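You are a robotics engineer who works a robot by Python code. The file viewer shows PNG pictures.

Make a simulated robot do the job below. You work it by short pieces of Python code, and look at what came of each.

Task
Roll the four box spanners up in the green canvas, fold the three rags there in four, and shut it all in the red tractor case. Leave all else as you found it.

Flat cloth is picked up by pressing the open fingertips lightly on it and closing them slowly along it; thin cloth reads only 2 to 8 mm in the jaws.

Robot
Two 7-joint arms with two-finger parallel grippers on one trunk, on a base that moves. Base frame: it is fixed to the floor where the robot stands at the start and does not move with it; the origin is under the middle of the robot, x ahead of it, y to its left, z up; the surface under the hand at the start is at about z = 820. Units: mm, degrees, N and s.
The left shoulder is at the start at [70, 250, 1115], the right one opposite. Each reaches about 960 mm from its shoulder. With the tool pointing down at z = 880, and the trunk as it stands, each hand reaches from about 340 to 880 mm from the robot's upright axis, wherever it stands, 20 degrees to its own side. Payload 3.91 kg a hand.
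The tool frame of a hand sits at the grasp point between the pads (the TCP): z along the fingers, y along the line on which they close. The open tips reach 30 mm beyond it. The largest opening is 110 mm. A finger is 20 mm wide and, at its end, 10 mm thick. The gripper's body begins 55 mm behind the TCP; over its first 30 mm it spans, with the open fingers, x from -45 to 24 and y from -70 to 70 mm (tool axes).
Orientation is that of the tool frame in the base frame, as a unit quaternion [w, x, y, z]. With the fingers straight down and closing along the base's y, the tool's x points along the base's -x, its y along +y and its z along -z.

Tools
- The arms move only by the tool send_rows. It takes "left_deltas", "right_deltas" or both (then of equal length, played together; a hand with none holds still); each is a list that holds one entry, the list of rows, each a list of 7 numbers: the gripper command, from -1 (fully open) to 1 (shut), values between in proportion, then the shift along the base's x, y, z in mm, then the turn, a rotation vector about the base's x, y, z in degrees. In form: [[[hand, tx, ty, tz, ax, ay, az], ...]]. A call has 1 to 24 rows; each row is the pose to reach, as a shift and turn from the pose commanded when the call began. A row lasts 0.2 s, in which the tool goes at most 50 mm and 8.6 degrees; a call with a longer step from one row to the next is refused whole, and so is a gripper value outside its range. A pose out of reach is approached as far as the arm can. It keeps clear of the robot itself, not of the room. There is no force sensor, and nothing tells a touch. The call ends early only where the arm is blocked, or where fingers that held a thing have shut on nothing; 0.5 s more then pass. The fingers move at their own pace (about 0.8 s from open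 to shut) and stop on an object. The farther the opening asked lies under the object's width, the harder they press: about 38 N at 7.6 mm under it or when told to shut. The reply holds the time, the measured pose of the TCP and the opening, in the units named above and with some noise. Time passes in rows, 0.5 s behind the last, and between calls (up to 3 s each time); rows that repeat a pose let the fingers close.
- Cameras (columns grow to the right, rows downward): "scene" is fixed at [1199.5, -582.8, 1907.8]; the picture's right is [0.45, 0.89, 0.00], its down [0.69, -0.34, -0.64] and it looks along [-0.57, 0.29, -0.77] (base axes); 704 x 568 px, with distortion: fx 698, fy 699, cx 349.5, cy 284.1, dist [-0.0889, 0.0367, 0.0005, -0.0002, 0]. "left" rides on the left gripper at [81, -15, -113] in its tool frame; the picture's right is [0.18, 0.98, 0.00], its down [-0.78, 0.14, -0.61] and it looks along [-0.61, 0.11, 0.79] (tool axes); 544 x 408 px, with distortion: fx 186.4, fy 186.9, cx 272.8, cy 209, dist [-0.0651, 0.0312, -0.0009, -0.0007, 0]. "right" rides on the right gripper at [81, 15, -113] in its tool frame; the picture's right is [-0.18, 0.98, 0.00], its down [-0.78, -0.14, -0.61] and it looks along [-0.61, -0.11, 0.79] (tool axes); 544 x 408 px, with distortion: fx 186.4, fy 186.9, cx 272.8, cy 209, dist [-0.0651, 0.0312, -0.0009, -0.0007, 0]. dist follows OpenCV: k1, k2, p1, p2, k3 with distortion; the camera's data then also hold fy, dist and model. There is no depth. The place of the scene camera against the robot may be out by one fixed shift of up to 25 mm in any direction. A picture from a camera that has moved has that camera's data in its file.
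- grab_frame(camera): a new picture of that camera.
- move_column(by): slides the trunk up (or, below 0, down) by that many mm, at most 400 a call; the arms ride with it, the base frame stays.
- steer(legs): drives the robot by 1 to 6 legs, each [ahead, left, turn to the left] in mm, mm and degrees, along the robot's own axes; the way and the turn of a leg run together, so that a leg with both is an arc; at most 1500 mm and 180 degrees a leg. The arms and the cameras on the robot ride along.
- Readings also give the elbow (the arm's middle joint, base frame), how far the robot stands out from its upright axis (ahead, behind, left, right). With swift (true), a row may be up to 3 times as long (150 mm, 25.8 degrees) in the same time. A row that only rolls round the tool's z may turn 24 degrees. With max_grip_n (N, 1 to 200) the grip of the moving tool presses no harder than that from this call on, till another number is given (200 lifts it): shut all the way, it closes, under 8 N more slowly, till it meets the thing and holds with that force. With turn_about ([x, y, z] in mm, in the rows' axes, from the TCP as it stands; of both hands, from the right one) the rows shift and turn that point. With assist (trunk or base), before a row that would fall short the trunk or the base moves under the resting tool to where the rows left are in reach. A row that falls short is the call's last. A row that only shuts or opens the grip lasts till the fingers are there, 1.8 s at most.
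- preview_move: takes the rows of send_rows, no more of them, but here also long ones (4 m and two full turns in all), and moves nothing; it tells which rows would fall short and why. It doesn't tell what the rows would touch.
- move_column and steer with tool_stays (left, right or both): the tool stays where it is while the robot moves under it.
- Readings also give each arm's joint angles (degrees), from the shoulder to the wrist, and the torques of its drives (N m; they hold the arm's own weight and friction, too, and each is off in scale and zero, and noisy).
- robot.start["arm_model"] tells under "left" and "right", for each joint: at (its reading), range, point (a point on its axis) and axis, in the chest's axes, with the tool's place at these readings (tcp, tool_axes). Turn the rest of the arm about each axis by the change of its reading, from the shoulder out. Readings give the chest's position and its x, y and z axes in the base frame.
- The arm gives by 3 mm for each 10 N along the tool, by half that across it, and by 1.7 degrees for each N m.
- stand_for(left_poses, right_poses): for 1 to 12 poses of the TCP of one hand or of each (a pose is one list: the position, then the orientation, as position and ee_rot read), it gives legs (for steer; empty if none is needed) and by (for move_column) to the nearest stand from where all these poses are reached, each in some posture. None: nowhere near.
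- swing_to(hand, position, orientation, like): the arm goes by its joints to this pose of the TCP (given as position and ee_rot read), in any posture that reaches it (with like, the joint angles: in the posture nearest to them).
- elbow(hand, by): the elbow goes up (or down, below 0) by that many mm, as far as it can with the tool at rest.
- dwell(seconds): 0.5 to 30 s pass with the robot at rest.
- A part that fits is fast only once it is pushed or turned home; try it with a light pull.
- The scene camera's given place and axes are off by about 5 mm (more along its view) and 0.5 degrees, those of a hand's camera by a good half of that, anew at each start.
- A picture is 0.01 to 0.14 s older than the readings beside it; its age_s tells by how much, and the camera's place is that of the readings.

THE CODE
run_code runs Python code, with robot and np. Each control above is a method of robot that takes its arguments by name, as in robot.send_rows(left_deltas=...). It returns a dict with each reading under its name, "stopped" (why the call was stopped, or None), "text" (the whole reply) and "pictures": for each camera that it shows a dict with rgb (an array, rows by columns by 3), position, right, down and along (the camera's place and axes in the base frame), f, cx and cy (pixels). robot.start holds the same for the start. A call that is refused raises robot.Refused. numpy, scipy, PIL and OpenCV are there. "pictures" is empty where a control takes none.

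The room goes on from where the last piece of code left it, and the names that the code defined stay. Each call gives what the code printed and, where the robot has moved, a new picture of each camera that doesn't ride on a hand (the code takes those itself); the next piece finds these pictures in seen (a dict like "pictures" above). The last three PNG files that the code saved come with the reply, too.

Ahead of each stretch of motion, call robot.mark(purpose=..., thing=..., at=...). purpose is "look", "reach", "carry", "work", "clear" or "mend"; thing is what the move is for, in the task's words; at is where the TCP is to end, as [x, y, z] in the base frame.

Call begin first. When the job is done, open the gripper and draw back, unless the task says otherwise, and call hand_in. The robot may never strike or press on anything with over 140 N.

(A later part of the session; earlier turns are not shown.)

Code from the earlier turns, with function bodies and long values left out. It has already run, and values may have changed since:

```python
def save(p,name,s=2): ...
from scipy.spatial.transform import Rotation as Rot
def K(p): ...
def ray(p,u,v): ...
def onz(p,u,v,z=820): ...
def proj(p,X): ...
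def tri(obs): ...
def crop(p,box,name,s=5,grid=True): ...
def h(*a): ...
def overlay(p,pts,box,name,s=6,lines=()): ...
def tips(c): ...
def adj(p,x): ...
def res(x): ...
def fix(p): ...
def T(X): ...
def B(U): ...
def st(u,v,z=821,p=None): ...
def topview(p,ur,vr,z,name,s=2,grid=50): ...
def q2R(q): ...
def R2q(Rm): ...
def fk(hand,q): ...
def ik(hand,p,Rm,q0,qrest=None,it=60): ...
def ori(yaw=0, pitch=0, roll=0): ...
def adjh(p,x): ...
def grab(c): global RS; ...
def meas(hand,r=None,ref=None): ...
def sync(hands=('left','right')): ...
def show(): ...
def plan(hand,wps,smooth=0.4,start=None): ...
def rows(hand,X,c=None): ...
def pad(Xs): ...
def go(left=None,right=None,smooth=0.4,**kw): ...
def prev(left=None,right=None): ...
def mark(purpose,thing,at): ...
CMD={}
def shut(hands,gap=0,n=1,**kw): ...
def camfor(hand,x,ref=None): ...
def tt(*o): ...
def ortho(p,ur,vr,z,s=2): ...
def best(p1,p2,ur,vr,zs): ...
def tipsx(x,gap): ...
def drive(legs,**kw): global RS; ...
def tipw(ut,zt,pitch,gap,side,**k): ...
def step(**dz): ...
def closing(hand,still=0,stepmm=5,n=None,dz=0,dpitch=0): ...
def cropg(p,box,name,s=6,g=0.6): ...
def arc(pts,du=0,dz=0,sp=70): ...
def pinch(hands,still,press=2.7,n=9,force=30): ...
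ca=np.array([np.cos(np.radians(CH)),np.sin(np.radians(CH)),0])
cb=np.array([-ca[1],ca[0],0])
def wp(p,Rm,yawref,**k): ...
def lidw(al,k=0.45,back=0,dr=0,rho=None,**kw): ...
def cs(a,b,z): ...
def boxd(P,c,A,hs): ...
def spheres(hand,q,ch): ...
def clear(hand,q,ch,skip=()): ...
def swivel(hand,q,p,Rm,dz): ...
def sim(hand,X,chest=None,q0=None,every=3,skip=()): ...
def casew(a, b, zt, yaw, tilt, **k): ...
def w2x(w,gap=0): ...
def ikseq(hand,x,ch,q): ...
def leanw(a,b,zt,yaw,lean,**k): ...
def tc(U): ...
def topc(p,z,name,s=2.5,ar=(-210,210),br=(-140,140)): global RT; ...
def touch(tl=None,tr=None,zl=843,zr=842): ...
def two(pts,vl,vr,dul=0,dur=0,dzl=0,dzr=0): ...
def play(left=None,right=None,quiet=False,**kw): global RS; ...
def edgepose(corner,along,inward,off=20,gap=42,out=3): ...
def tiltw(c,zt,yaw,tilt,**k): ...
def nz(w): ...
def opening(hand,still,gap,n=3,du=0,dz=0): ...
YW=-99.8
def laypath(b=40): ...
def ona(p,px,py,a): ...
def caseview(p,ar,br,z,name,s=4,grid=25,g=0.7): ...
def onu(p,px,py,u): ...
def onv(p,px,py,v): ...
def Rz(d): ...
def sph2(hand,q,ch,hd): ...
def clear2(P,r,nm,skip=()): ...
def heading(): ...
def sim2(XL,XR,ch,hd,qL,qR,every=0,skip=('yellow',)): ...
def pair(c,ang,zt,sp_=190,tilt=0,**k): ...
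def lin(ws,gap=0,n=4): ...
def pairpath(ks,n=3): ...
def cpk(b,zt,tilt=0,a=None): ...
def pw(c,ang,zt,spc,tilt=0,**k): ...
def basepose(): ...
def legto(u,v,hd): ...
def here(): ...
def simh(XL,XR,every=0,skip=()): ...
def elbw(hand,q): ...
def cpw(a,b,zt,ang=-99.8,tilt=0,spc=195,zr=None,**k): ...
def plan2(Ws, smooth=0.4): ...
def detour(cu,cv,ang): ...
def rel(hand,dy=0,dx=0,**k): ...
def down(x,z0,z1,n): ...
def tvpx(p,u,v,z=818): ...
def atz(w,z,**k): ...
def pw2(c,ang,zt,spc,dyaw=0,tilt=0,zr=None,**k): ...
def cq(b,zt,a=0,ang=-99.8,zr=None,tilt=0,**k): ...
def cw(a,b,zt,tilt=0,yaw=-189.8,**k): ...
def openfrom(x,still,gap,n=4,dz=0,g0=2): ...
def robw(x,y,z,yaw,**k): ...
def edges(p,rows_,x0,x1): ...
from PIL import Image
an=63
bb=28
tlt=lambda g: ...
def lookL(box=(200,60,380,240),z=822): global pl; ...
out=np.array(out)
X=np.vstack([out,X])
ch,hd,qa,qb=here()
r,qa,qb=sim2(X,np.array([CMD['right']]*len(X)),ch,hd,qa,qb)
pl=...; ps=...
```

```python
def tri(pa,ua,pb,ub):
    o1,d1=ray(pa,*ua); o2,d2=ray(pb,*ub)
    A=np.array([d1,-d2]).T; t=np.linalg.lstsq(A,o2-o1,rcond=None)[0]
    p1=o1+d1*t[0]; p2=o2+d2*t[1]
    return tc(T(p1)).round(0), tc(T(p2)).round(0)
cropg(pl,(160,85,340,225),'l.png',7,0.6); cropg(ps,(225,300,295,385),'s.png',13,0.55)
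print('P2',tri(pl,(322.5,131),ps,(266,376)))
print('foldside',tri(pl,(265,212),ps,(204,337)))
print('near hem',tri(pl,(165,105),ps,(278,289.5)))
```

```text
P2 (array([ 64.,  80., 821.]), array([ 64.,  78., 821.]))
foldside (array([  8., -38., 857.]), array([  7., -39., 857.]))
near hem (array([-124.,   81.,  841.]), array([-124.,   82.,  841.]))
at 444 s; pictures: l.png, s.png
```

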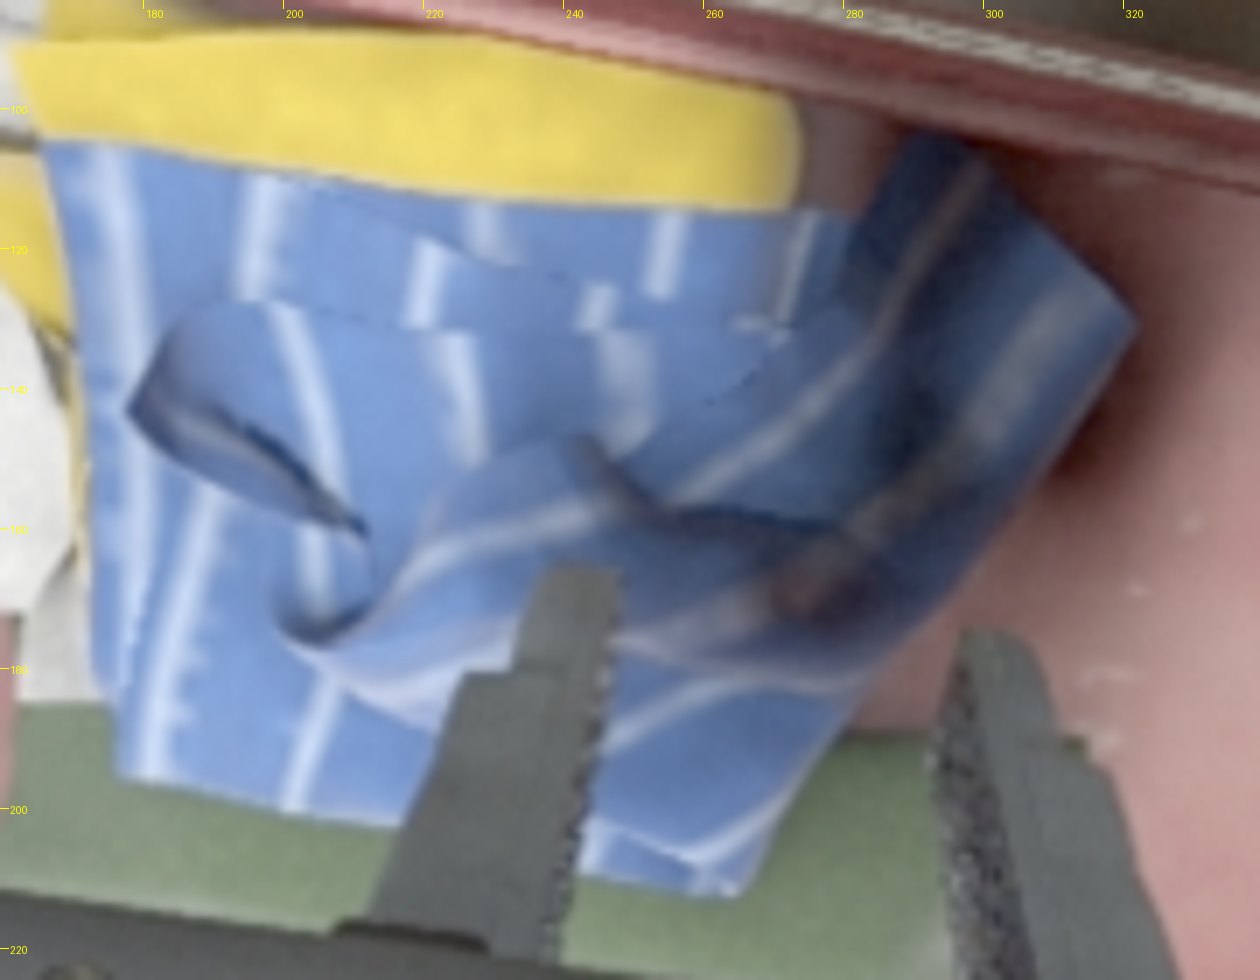

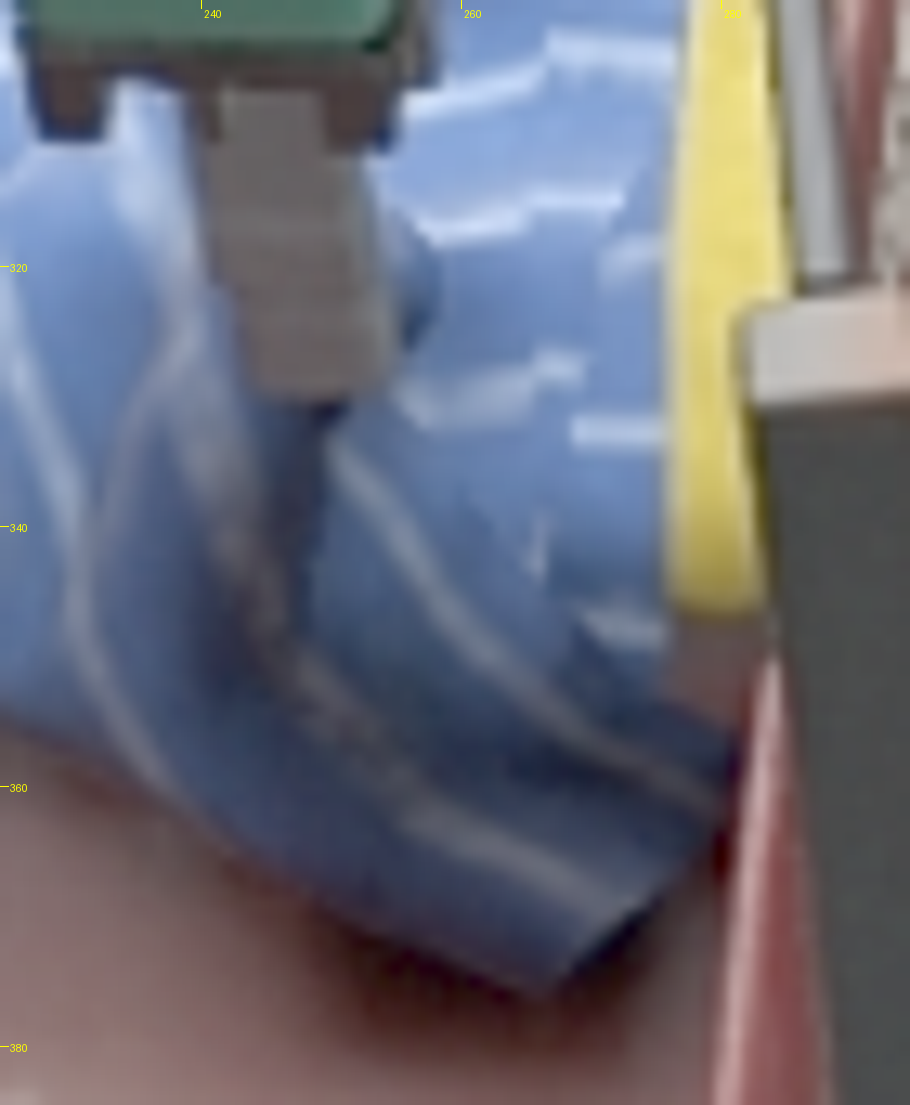

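```python
def curve3(pa,A,pb,Bp):
    Bp=np.array(Bp,float); t=np.linspace(0,len(Bp)-1,200); Bd=np.stack([np.interp(t,range(len(Bp)),Bp[:,i]) for i in (0,1)],1)
    for u in A:
        best=None
        o1,d1=ray(pa,*u)
        for ub in Bd:
            o2,d2=ray(pb,*ub); M=np.array([d1,-d2]).T; s=np.linalg.lstsq(M,o2-o1,rcond=None)[0]
            e=np.linalg.norm(o1+d1*s[0]-o2-d2*s[1])
            if best is None or e<best[0]: best=(e,o1+d1*s[0],ub)
        print(u,tc(T(best[1])).round(0),round(best[0],1),best[2].round(0))
curve3(pl,[(299.5,108),(292,120),(285,133),(272,143),(256,155)],ps,[(280,362),(270,357),(260,347),(250,333)])
print()
curve3(pl,[(315,125),(305,138),(295,153),(280,163)],ps,[(273,369),(256,362),(247,351),(241,335)])
for z in (825,835,845): print(z,tc(st(291,103,z,pl)).round(0),tc(st(281,122,z,pl)).round(0),tc(st(270,132,z,pl)).round(0),tc(st(247,149,z,pl)).round(0))
print(tri(pl,(243,147),ps,(256,316)))
```

```text
(299.5, 108) [ 28.  99. 815.] 0.5 [280. 362.]
(292, 120) [ 22.  85. 817.] 0.0 [272. 358.]
(285, 133) [ 16.  70. 829.] 0.1 [265. 352.]
(272, 143) [  1.  56. 833.] 0.0 [258. 344.]
(256, 155) [-17.  40. 841.] 0.4 [250. 333.]

(315, 125) [ 50.  86. 827.] 0.1 [271. 368.]
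(305, 138) [ 43.  68. 827.] 0.0 [262. 364.]
(295, 153) [ 33.  50. 836.] 0.2 [252. 357.]
(280, 163) [ 16.  36. 844.] 0.2 [245. 346.]
825 [ 16. 104. 825.] [  8.  81. 825.] [ -3.  67. 825.] [-30.  40. 825.]
835 [ 14. 106. 835.] [  7.  84. 835.] [ -3.  70. 835.] [-29.  44. 835.]
845 [ 13. 107. 845.] [  7.  86. 845.] [ -4.  73. 845.] [-28.  47. 845.]
(array([-31.,  59., 870.]), array([-33.,  53., 873.]))
at 444 s; pictures: none, as the robot has not moved
```

```python
an=20; g0=35; bb=81
X=plan('left',[casew(an+g0/2,bb-4,870,YW,-1,sp=160,gap=g0),casew(an+g0/2,bb,840,YW,-1,sp=110),casew(an+g0/2,bb,823,YW,-1,sp=60),casew(an+g0/2,bb,819,YW,-1,sp=20)],smooth=0.3)
ch,hd,qa,qb=here(); r,qa,qb=sim2(X,np.array([CMD['right']]*len(X)),ch,hd,qa,qb,every=1); print(r, len(X))
```

```text
0  l [  73.   28. -102.   88.   75.  -71.    8.] e0 (61, 'rod', 'elbow') r [ 110.   20. -104.  130.  -80.   72.   51.] e0 (225, 'lid', 'body') 180
1  l [  72.   29. -102.   85.   75.  -68.    6.] e0 (47, 'wallL', 'body') r [ 110.   20. -104.  130.  -80.   72.   51.] e0 (225, 'lid', 'body') 202
2  l [  70.   29. -103.   82.   74.  -66.    3.] e0 (24, 'wallL', 'body') r [ 110.   20. -104.  130.  -80.   72.   51.] e0 (225, 'lid', 'body') 222
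3  l [  68.   28. -103.   80.   73.  -64.    2.] e0 (14, 'wallL', 'body') r [ 110.   20. -104.  130.  -80.   72.   51.] e0 (225, 'lid', 'body') 235
4  l [  67.   28. -104.   78.   73.  -63.    2.] e0 (13, 'wallL', 'body') r [ 110.   20. -104.  130.  -80.   72.   51.] e0 (225, 'lid', 'body') 242
5  l [  66.   27. -104.   77.   72.  -62.    2.] e0 (9, 'wallL', 'flange') r [ 110.   20. -104.  130.  -80.   72.   51.] e0 (225, 'lid', 'body') 246
6  l [  66.   27. -104.   76.   72.  -62.    1.] e0 (7, 'wallL', 'flange') r [ 110.   20. -104.  130.  -80.   72.   51.] e0 (225, 'lid', 'body') 247
7  l [  66.   27. -104.   76.   72.  -62.    1.] e0 (7, 'wallL', 'flange') r [ 110.   20. -104.  130.  -80.   72.   51.] e0 (225, 'lid', 'body') 247
{'left': [(7, 'wallL', 'flange', 6), 0, 43], 'right': [(225, 'lid', 'body', 0), 0, 14], 'self': (180, 'fore', 'cam', 0)} 8
at 444 s; pictures: none, as the robot has not moved
```

```python
def cw3(a,b,zt,yaw=None,tilt=0,lean=0,**k):
    # tilt>0: body leans to +a ; lean>0: body leans to -b
    yaw=YW if yaw is None else yaw
    Rm=Rot.from_rotvec(ca*np.radians(lean)).as_matrix()@Rot.from_rotvec(cb*np.radians(tilt)).as_matrix()@ori(yaw)
    return wp(cs(a,b,zt)-30*Rm[:,2],Rm,yaw,**k)
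w=cw3(37,81,820,lean=4); print(tc(w2x(w)[:3]))
X=plan('left',[cw3(an+g0/2,bb-4,870,YW,-1,3,sp=160,gap=g0),cw3(an+g0/2,bb,840,YW,-1,4,sp=110),cw3(an+g0/2,bb,824,YW,-1,4,sp=60),cw3(an+g0/2,bb,820,YW,-1,4,sp=20)],smooth=0.3)
ch,hd,qa,qb=here(); r,qa,qb=sim2(X,np.array([CMD['right']]*len(X)),ch,hd,qa,qb); print(r, len(X))
if r['left'][0][0]>10:
    mark('reach','blue rag',X[-1])
    play(X,None,max_grip_n=25)
    pl=grab('left'); save(pl,'l.png'); ps=grab('scene'); cropg(ps,(160,260,310,420),'s.png',6,0.7)
```

```text
[ 37.   78.9 849.9]
{'left': [(16, 'wallL', 'flange', 6), 0, 42], 'right': [(225, 'lid', 'body', 0), 0, 14], 'self': (180, 'fore', 'cam', 0)} 8
8 rows
left meas [ 593.2 -227.   853.1  -99.8   -1.5    3.5   34.5] cmd [ 591.9 -227.5  849.9  -99.8   -1.7    3.8   35. ] 
   q [67.2, 25.5, -104.1, 75.0, 73.3, -66.0, 1.2] elbow [ 626.3   86.2 1222.1] tq [18.41, 1.51, 6.86, 0.3, -0.16, 0.31, 0.12]
right meas [ 288.7 -176.9 1200.7 -169.9   -0.2   -0.2   29.9] cmd [ 288.7 -179.1 1200.  -170.     0.     0.    30. ] 
   q [110.6, 19.4, -104.1, 130.3, -79.6, 72.6, 52.3] elbow [ 102.7 -477.1 1500.1] tq [19.08, 1.68, 7.71, -1.97, -0.13, -0.18, -0.03]
t 445.9 chest [  54.3   82.1 1369. ] base [76.9, 64.8, -63.1]
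at 446 s; pictures: scene, l.png, s.png
```

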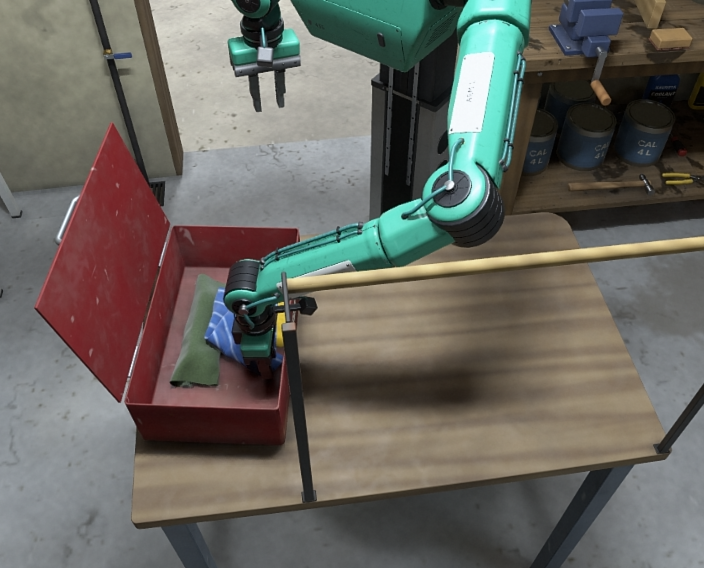

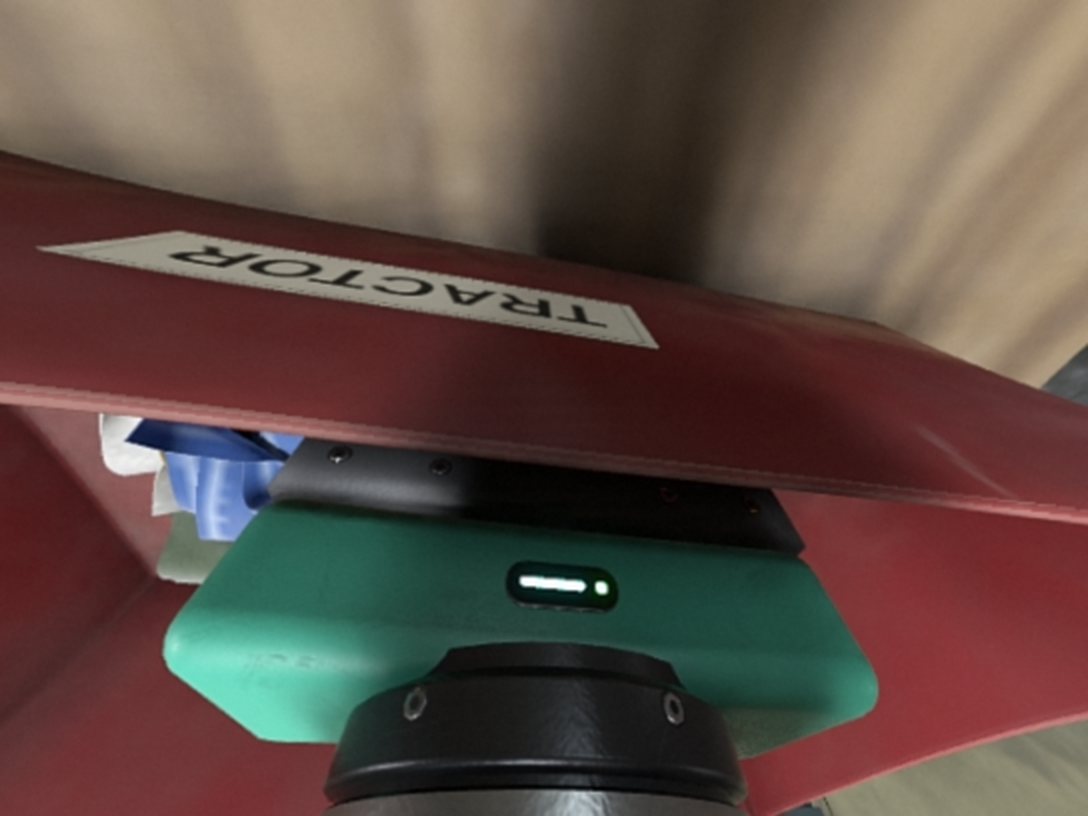

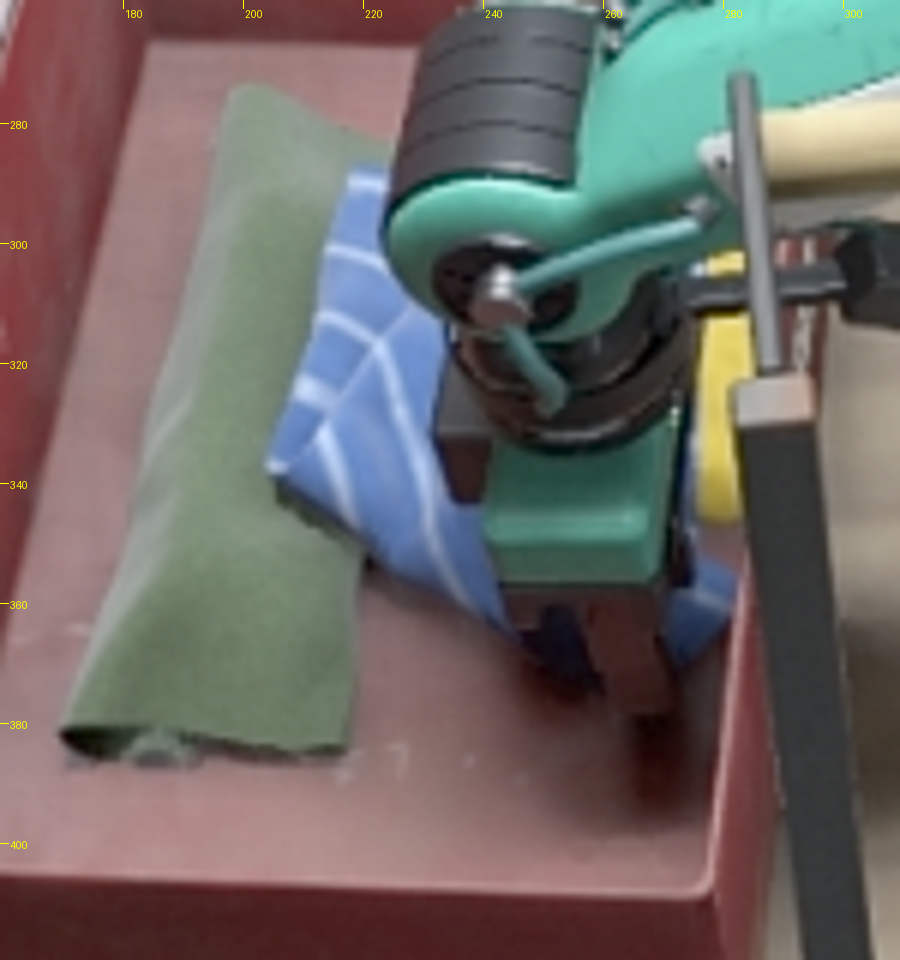

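```python
af=an+g0; n=8
out=[w2x(cw3(af-max(g0*(1-k/n),4)/2,bb,820.5,YW,-1,4),g0*(1-k/n)) for k in range(1,n+1)]
play(np.array(out+[out[-1]]),None,max_grip_n=25)
mark('work','blue rag',cs(-74,80,888))
X=plan('left',[cw3(48,79,842,YW,-1,4,sp=70),cw3(22,66,890,YW+5,0,2,sp=110)],smooth=0.3)
play(X,None)
pl=grab('left'); save(pl,'l.png'); ps=grab('scene'); cropg(ps,(160,260,310,420),'s.png',6,0.7)
```

```text
9 rows
left meas [ 607.  -230.6  852.8  -99.9   -1.6    3.9    1.9] cmd [ 607.1 -230.2  850.4  -99.8   -1.7    3.8    0. ] 
   q [67.1, 25.0, -103.6, 72.3, 74.2, -66.3, -1.5] elbow [ 625.    83.7 1221.1] tq [20.78, 3.88, 6.66, -1.01, -0.33, -0.1, 0.07]
right meas [ 288.7 -177.4 1200.7 -169.9   -0.2   -0.2   29.9] cmd [ 288.7 -179.1 1200.  -170.     0.     0.    30. ] 
   q [110.6, 19.4, -104.1, 130.2, -79.5, 72.7, 52.3] elbow [ 102.7 -477.1 1500.1] tq [19.45, 1.34, 8.0, -1.84, -0.15, -0.18, 0.01]
t 448.5 chest [  54.3   81.7 1368.9] base [76.9, 64.7, -63.1]
6 rows
left meas [ 576.  -238.2  920.2  -95.1   -0.4    2.2    1.9] cmd [ 574.7 -238.7  920.   -94.8   -0.3    2.     0. ] 
   q [71.9, 27.7, -102.0, 83.5, 75.4, -70.6, 9.8] elbow [ 639.7   93.  1253.8] tq [22.57, 3.27, 8.9, 1.08, -0.05, -0.23, 0.1]
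right meas [ 289.2 -177.5 1200.6 -169.9   -0.2   -0.2   29.9] cmd [ 288.7 -179.1 1200.  -170.     0.     0.    30. ] 
   q [110.6, 19.4, -104.1, 130.3, -79.6, 72.6, 52.4] elbow [ 102.7 -477.1 1500.1] tq [19.19, 1.03, 8.0, -1.76, -0.12, -0.18, 0.01]
t 450.1 chest [  55.4   81.1 1369.8] base [76.9, 64.7, -63.1]
at 450 s; pictures: scene, l.png, s.png
```

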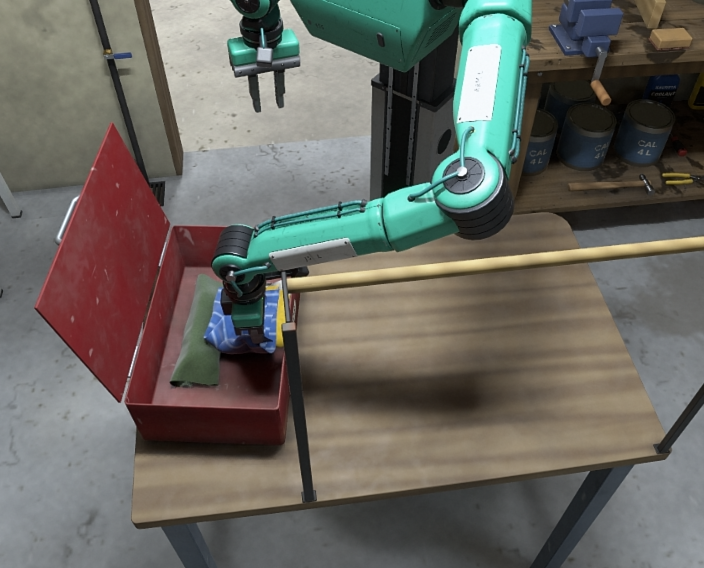

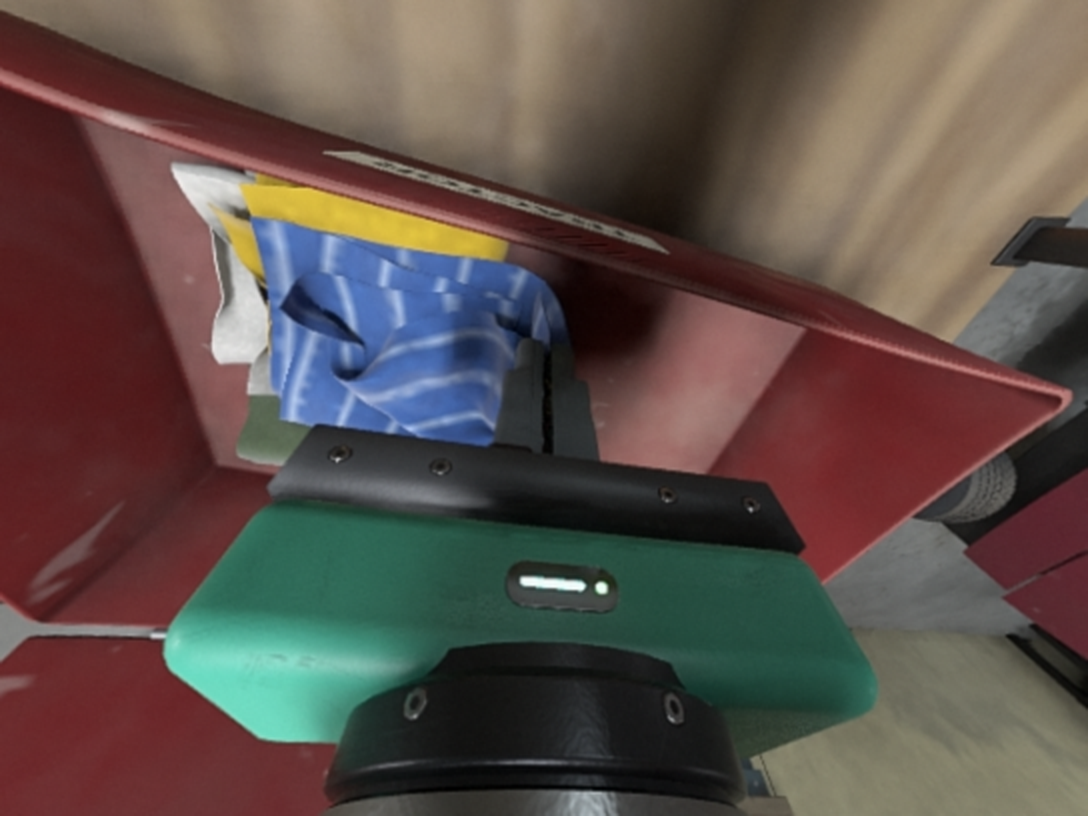

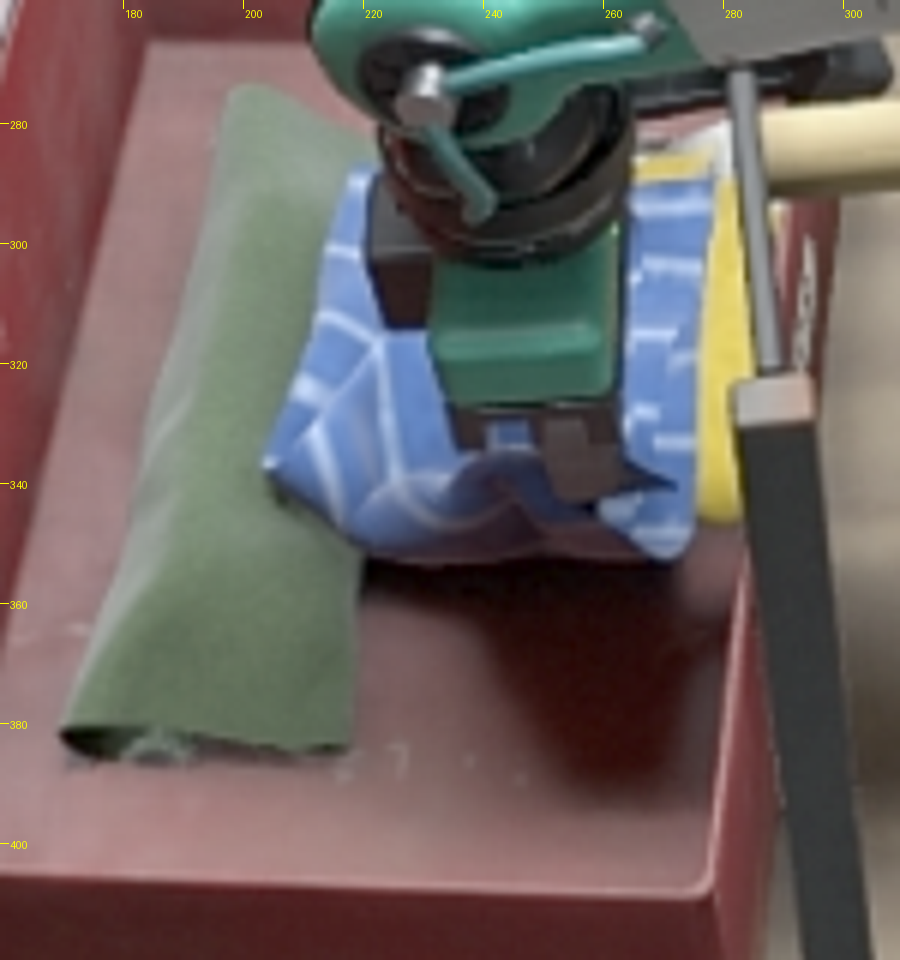

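```python
X=plan('left',[cw3(-22,55,908,YW+8,0,0,sp=100),cw3(-60,60,892,YW+12,0,0,sp=100),cw3(-76,78,864,YW+12,0,0,sp=70)],smooth=0.3)
ch,hd,qa,qb=here(); r,qa,qb=sim2(X,np.array([CMD['right']]*len(X)),ch,hd,qa,qb); print(r, len(X))
if r['left'][0][0]>10:
    play(X,None)
    pl=grab('left'); save(pl,'l.png'); ps=grab('scene'); cropg(ps,(160,260,310,420),'s.png',6,0.7); pr=grab('right'); cropg(pr,(230,0,400,90),'r.png',7,0.8)
```

```text
{'left': [(12, 'wallL', 'body', 8), 0, 43], 'right': [(225, 'lid', 'body', 0), 0, 14], 'self': (161, 'fore', 'cam', 4)} 9
9 rows
left meas [ 481.5 -208.7  894.5  -87.8    0.2   -0.     1.9] cmd [ 480.4 -209.2  894.   -87.8    0.     0.     0. ] 
   q [67.5, 27.7, -103.9, 96.0, 66.0, -69.0, 32.0] elbow [ 633.2  100.3 1226.9] tq [19.28, 1.79, 8.58, 2.19, 0.0, -0.16, 0.17]
right meas [ 289.1 -177.5 1200.6 -169.9   -0.2   -0.2   29.9] cmd [ 288.7 -179.1 1200.  -170.     0.     0.    30. ] 
   q [110.6, 19.4, -104.1, 130.3, -79.6, 72.6, 52.3] elbow [ 102.7 -477.1 1500.1] tq [19.35, 1.43, 7.9, -1.88, -0.14, -0.2, 0.01]
t 452.2 chest [  55.1   81.3 1369.6] base [76.9, 64.7, -63.1]
at 452 s; pictures: scene, l.png, s.png, r.png
```

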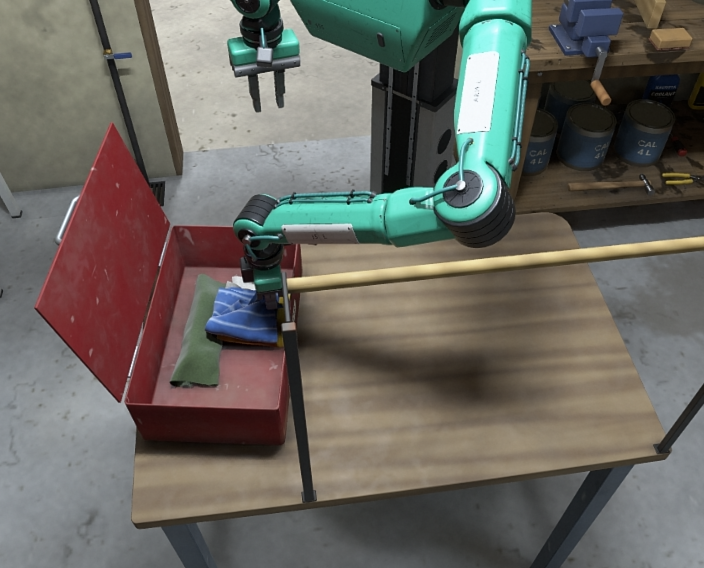

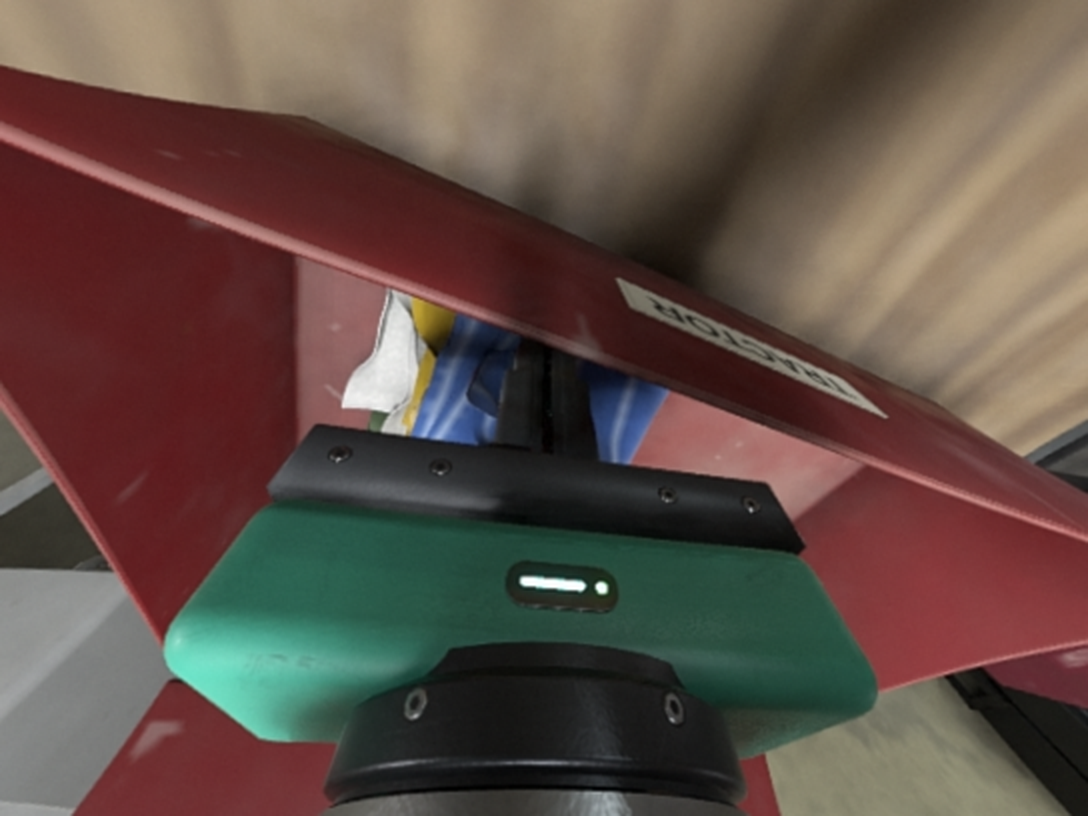

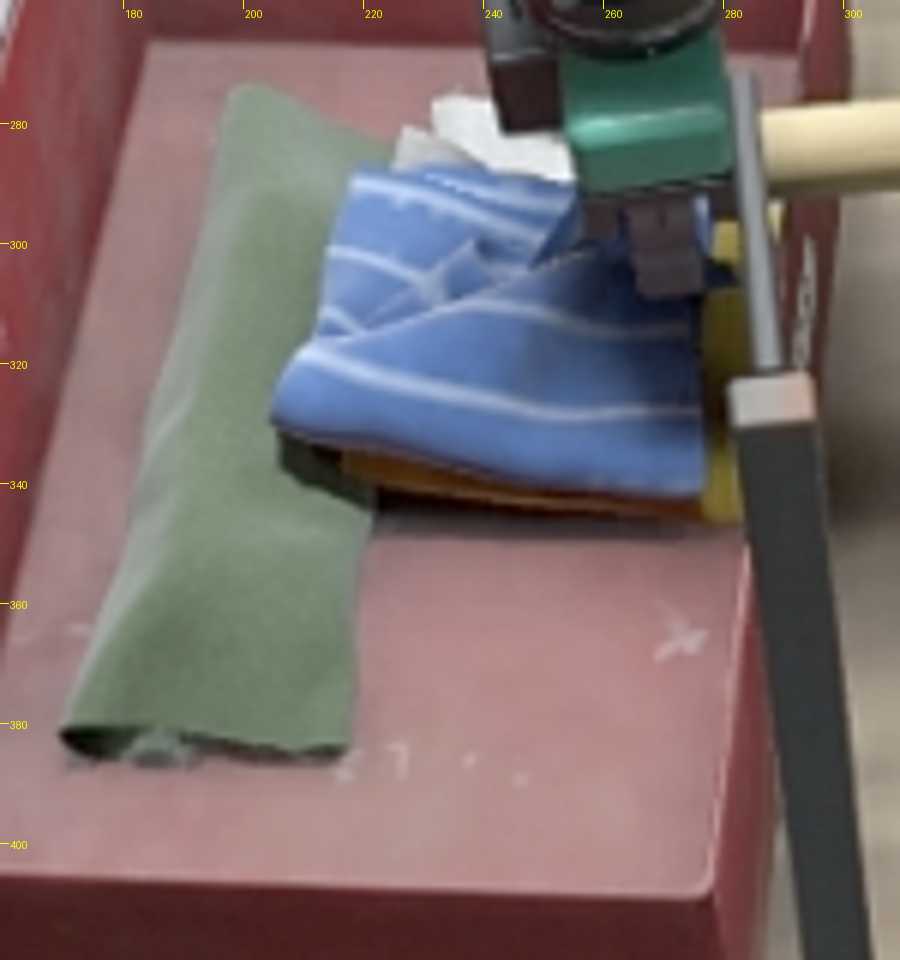

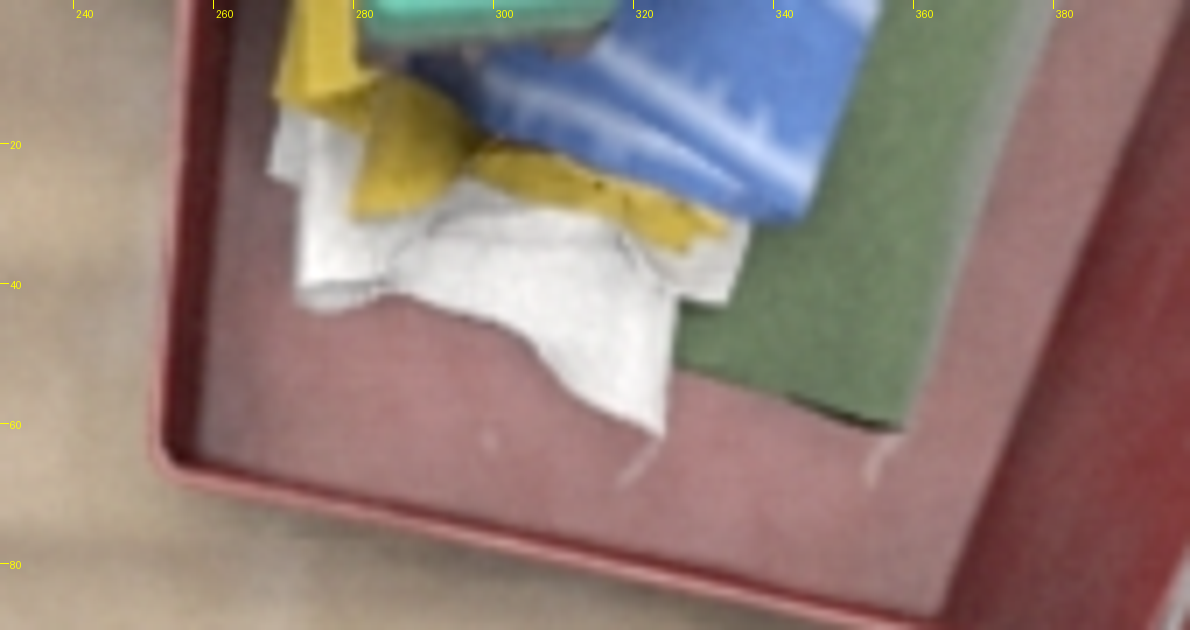

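```python
x0=w2x(cw3(-77,78,860,YW+10,0,0),0)
o=openfrom(x0,1,38,n=4,dz=1)
X=np.vstack([[x0],o,plan('left',[cw3(-98,72,892,YW+6,0,0,sp=100),cw3(-75,20,920,YW,0,0,sp=150,gap=10)],smooth=0.3,start=o[-1])])
ch,hd,qa,qb=here(); r,qa,qb=sim2(X,np.array([CMD['right']]*len(X)),ch,hd,qa,qb); print(r, len(X))
if r['left'][0][0]>8:
    mark('clear','blue rag',X[-1])
    play(X,None)
    pl=grab('left'); cropg(pl,(170,70,390,240),'l.png',6,0.75); ps=grab('scene'); cropg(ps,(190,265,300,360),'s.png',10,0.8); caseview(pl,(-180,40),(-80,130),858,'cv.png')
```

```text
{'left': [(10, 'wallL', 'body', 0), 0, 42], 'right': [(225, 'lid', 'body', 0), 0, 14], 'self': (129, 'fore', 'cam', 9)} 11
11 rows
left meas [ 472.5 -266.1  950.4  -99.7    0.3    0.2   10.5] cmd [ 471.5 -266.5  950.   -99.8    0.     0.    10. ] 
   q [73.0, 21.7, -101.6, 92.2, 72.9, -73.3, 19.4] elbow [ 624.7   53.  1255. ] tq [21.69, 1.47, 9.79, 1.13, -0.05, -0.09, 0.15]
right meas [ 289.  -177.4 1200.6 -169.9   -0.2   -0.2   29.9] cmd [ 288.7 -179.1 1200.  -170.     0.     0.    30. ] 
   q [110.6, 19.4, -104.1, 130.3, -79.6, 72.6, 52.4] elbow [ 102.7 -477.1 1500.1] tq [19.87, 1.12, 8.04, -1.8, -0.13, -0.18, 0.0]
t 454.7 chest [  55.2   81.1 1369.6] base [76.9, 64.7, -63.1]
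at 455 s; pictures: scene, l.png, s.png, cv.png
```

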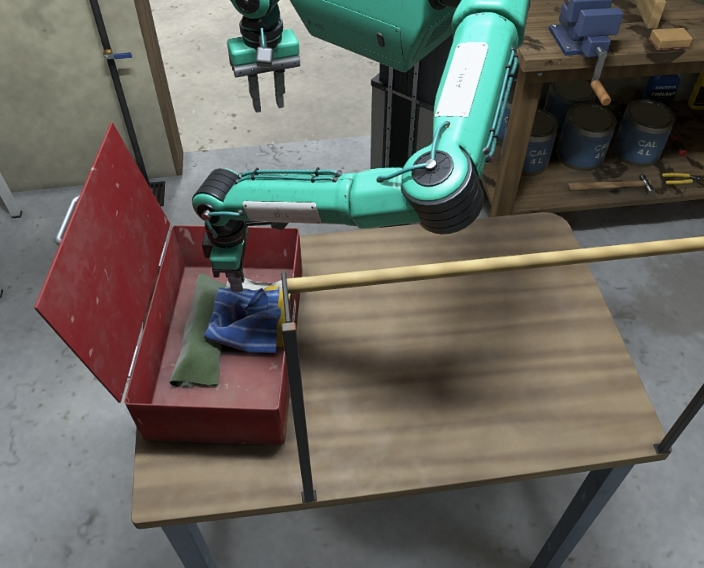

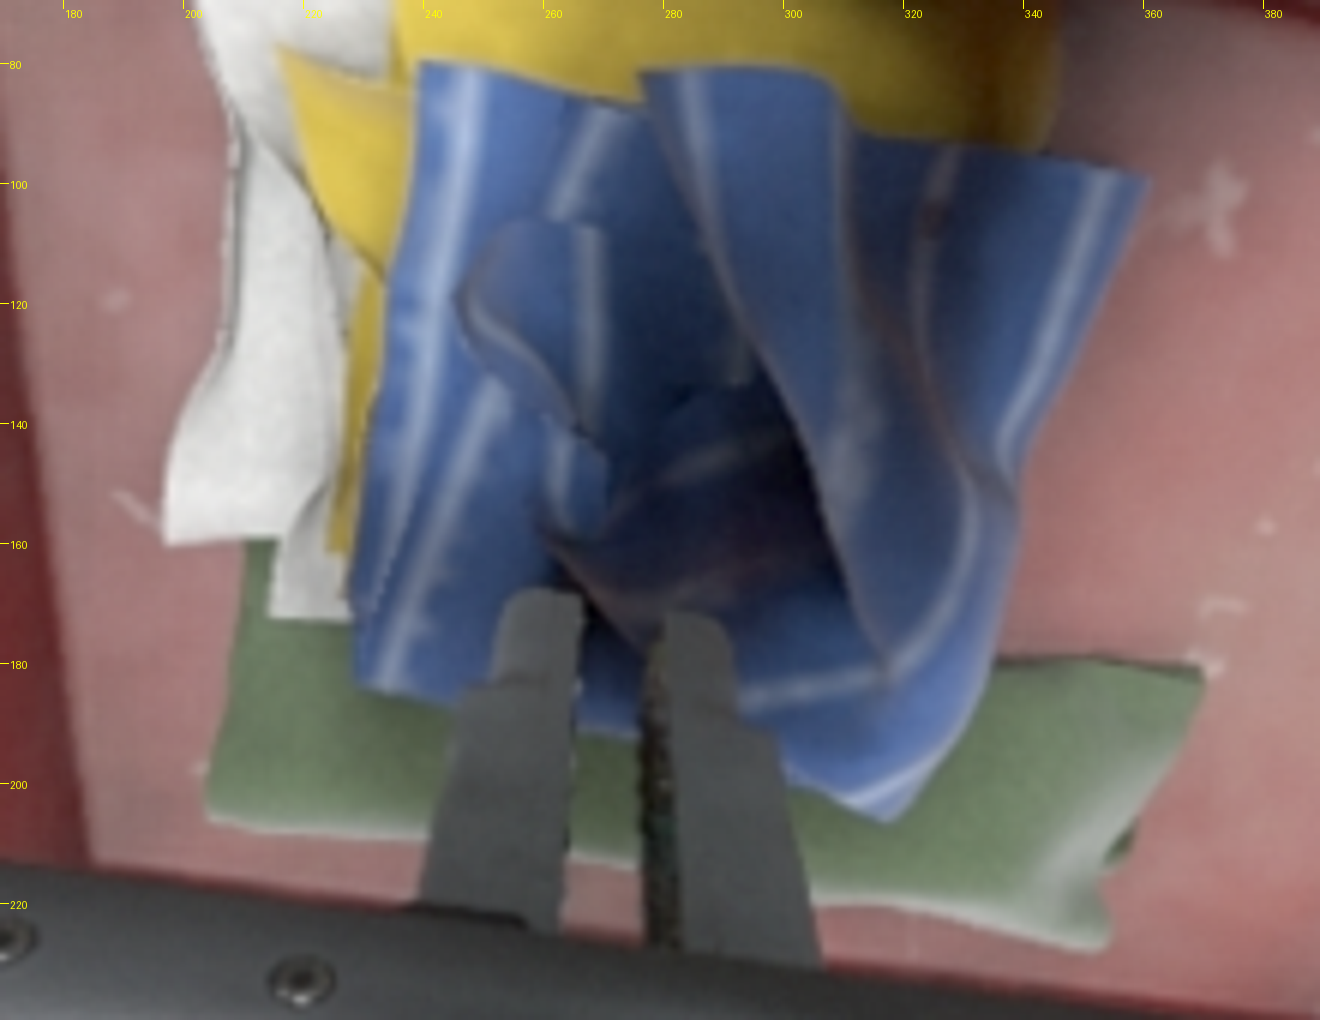

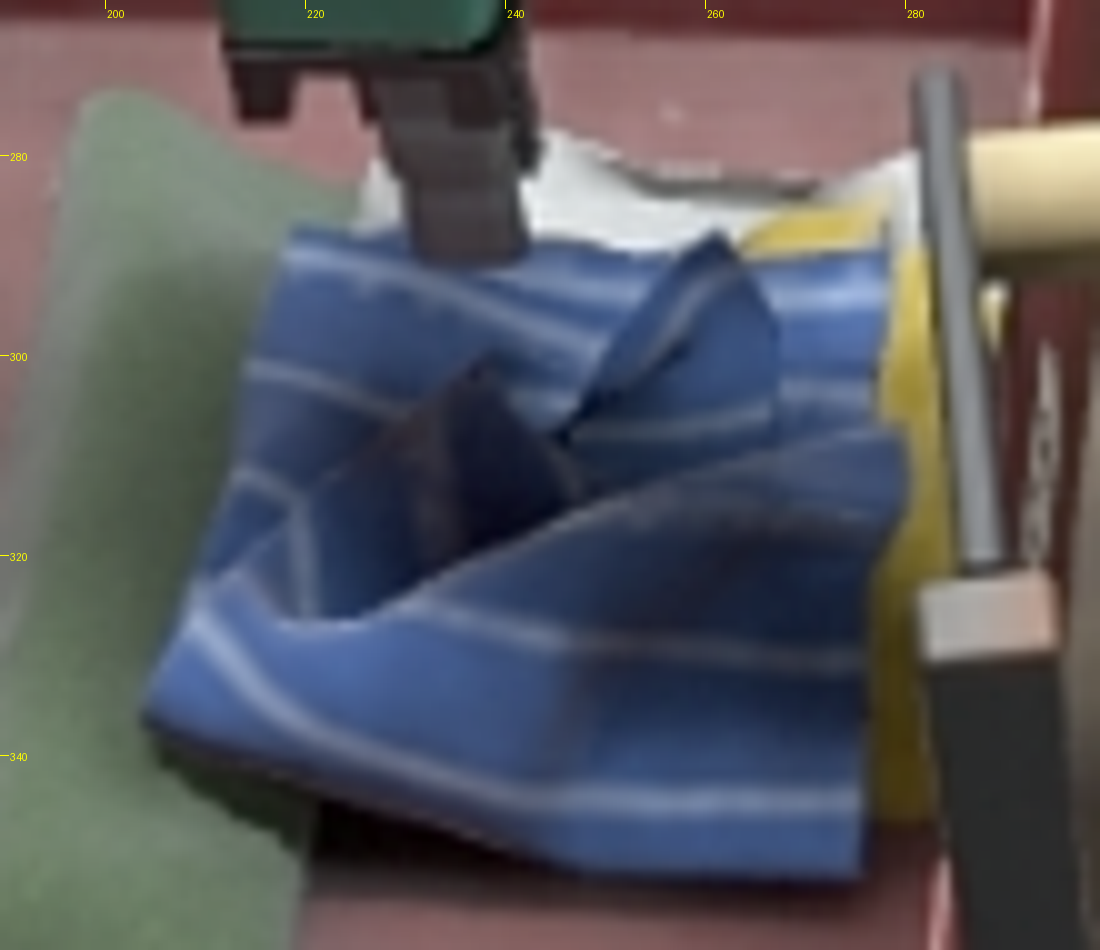

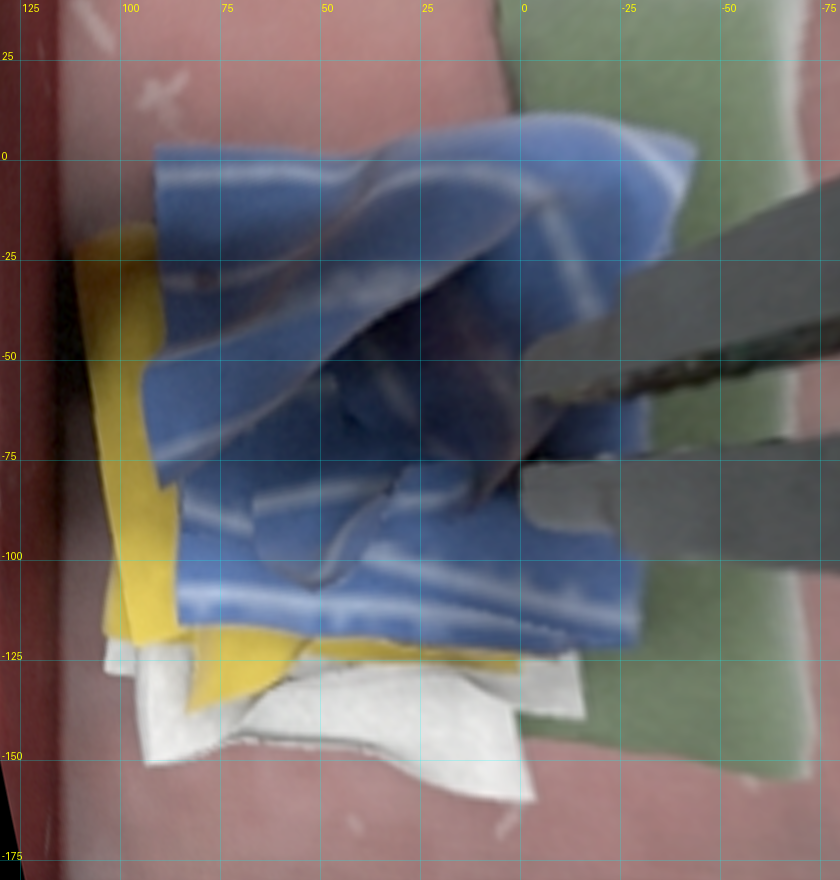

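```python
print('apex',tri(pl,(259,157),ps,(238,300)))
print('inner corner',tri(pl,(245,119),ps,(261,287.5)))
print('outer corner',tri(pl,(276,81),ps,(279,308)))
print('hem fold',tri(pl,(361,99),ps,(276,352.5)))
print('foldside',tri(pl,(318,206),ps,(204,336)))
print('near foldside',tri(pl,(229,184),ps,(218,287.5)))
print('roll/stripe70',tri(pl,(317,181),ps,(228,325)))
print('crest'); curve3(pl,[(288,110),(297,130),(305,148),(312,168)],ps,[(278,307.5),(262,310),(248,315),(236,322),(228,325)])
print('apparent fold'); curve3(pl,[(262,161),(270,170),(278,178)],ps,[(238,300),(232,306),(220,314),(213,321)])
print('wide stripe'); curve3(pl,[(280,171),(290,166),(300,161)],ps,[(233,306),(233,315),(233,322)])
print('stripe10'); curve3(pl,[(272,155),(282,148),(292,144)],ps,[(240,303),(245,309),(248,314)])
im=Image.fromarray(pl['rgb']).crop((235,110,335,200)).resize((1200,1080),Image.BICUBIC); a_=np.array(im).astype(float)/255
Image.fromarray((np.clip(a_*1.8,0,1)**0.6*255).astype(np.uint8)).save('l.png')
```

```text
apex (array([-88.,   9., 849.]), array([-88.,   9., 849.]))
inner corner (array([-107.,   53.,  865.]), array([-107.,   53.,  865.]))
outer corner (array([-82.,  89., 836.]), array([-82.,  88., 836.]))
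hem fold (array([ 16.,  90., 828.]), array([ 16.,  91., 828.]))
foldside (array([  3., -43., 858.]), array([  4., -40., 856.]))
near foldside (array([-123.,  -38.,  845.]), array([-122.,  -36.,  844.]))
roll/stripe70 (array([-15.,   0., 869.]), array([-14.,   3., 868.]))
crest
(288, 110) [-65.  67. 852.] 0.3 [266. 309.]
(297, 130) [-52.  51. 860.] 0.1 [257. 312.]
(305, 148) [-39.  36. 865.] 0.1 [247. 315.]
(312, 168) [-24.  13. 862.] 0.1 [234. 323.]
apparent fold
(262, 161) [-83.   3. 844.] 0.0 [235. 303.]
(270, 170) [-71.  -8. 843.] 0.0 [228. 309.]
(278, 178) [-59. -16. 847.] 0.1 [223. 312.]
wide stripe
(280, 171) [-61.   4. 866.] 2.1 [233. 306.]
(290, 166) [-48.   5. 851.] 0.0 [233. 316.]
(300, 161) [-36.  12. 844.] 5.6 [233. 322.]
stripe10
(272, 155) [-73.  17. 856.] 0.1 [241. 304.]
(282, 148) [-63.  27. 853.] 0.0 [245. 309.]
(292, 144) [-53.  33. 853.] 0.0 [248. 314.]
at 455 s; pictures: l.png
```

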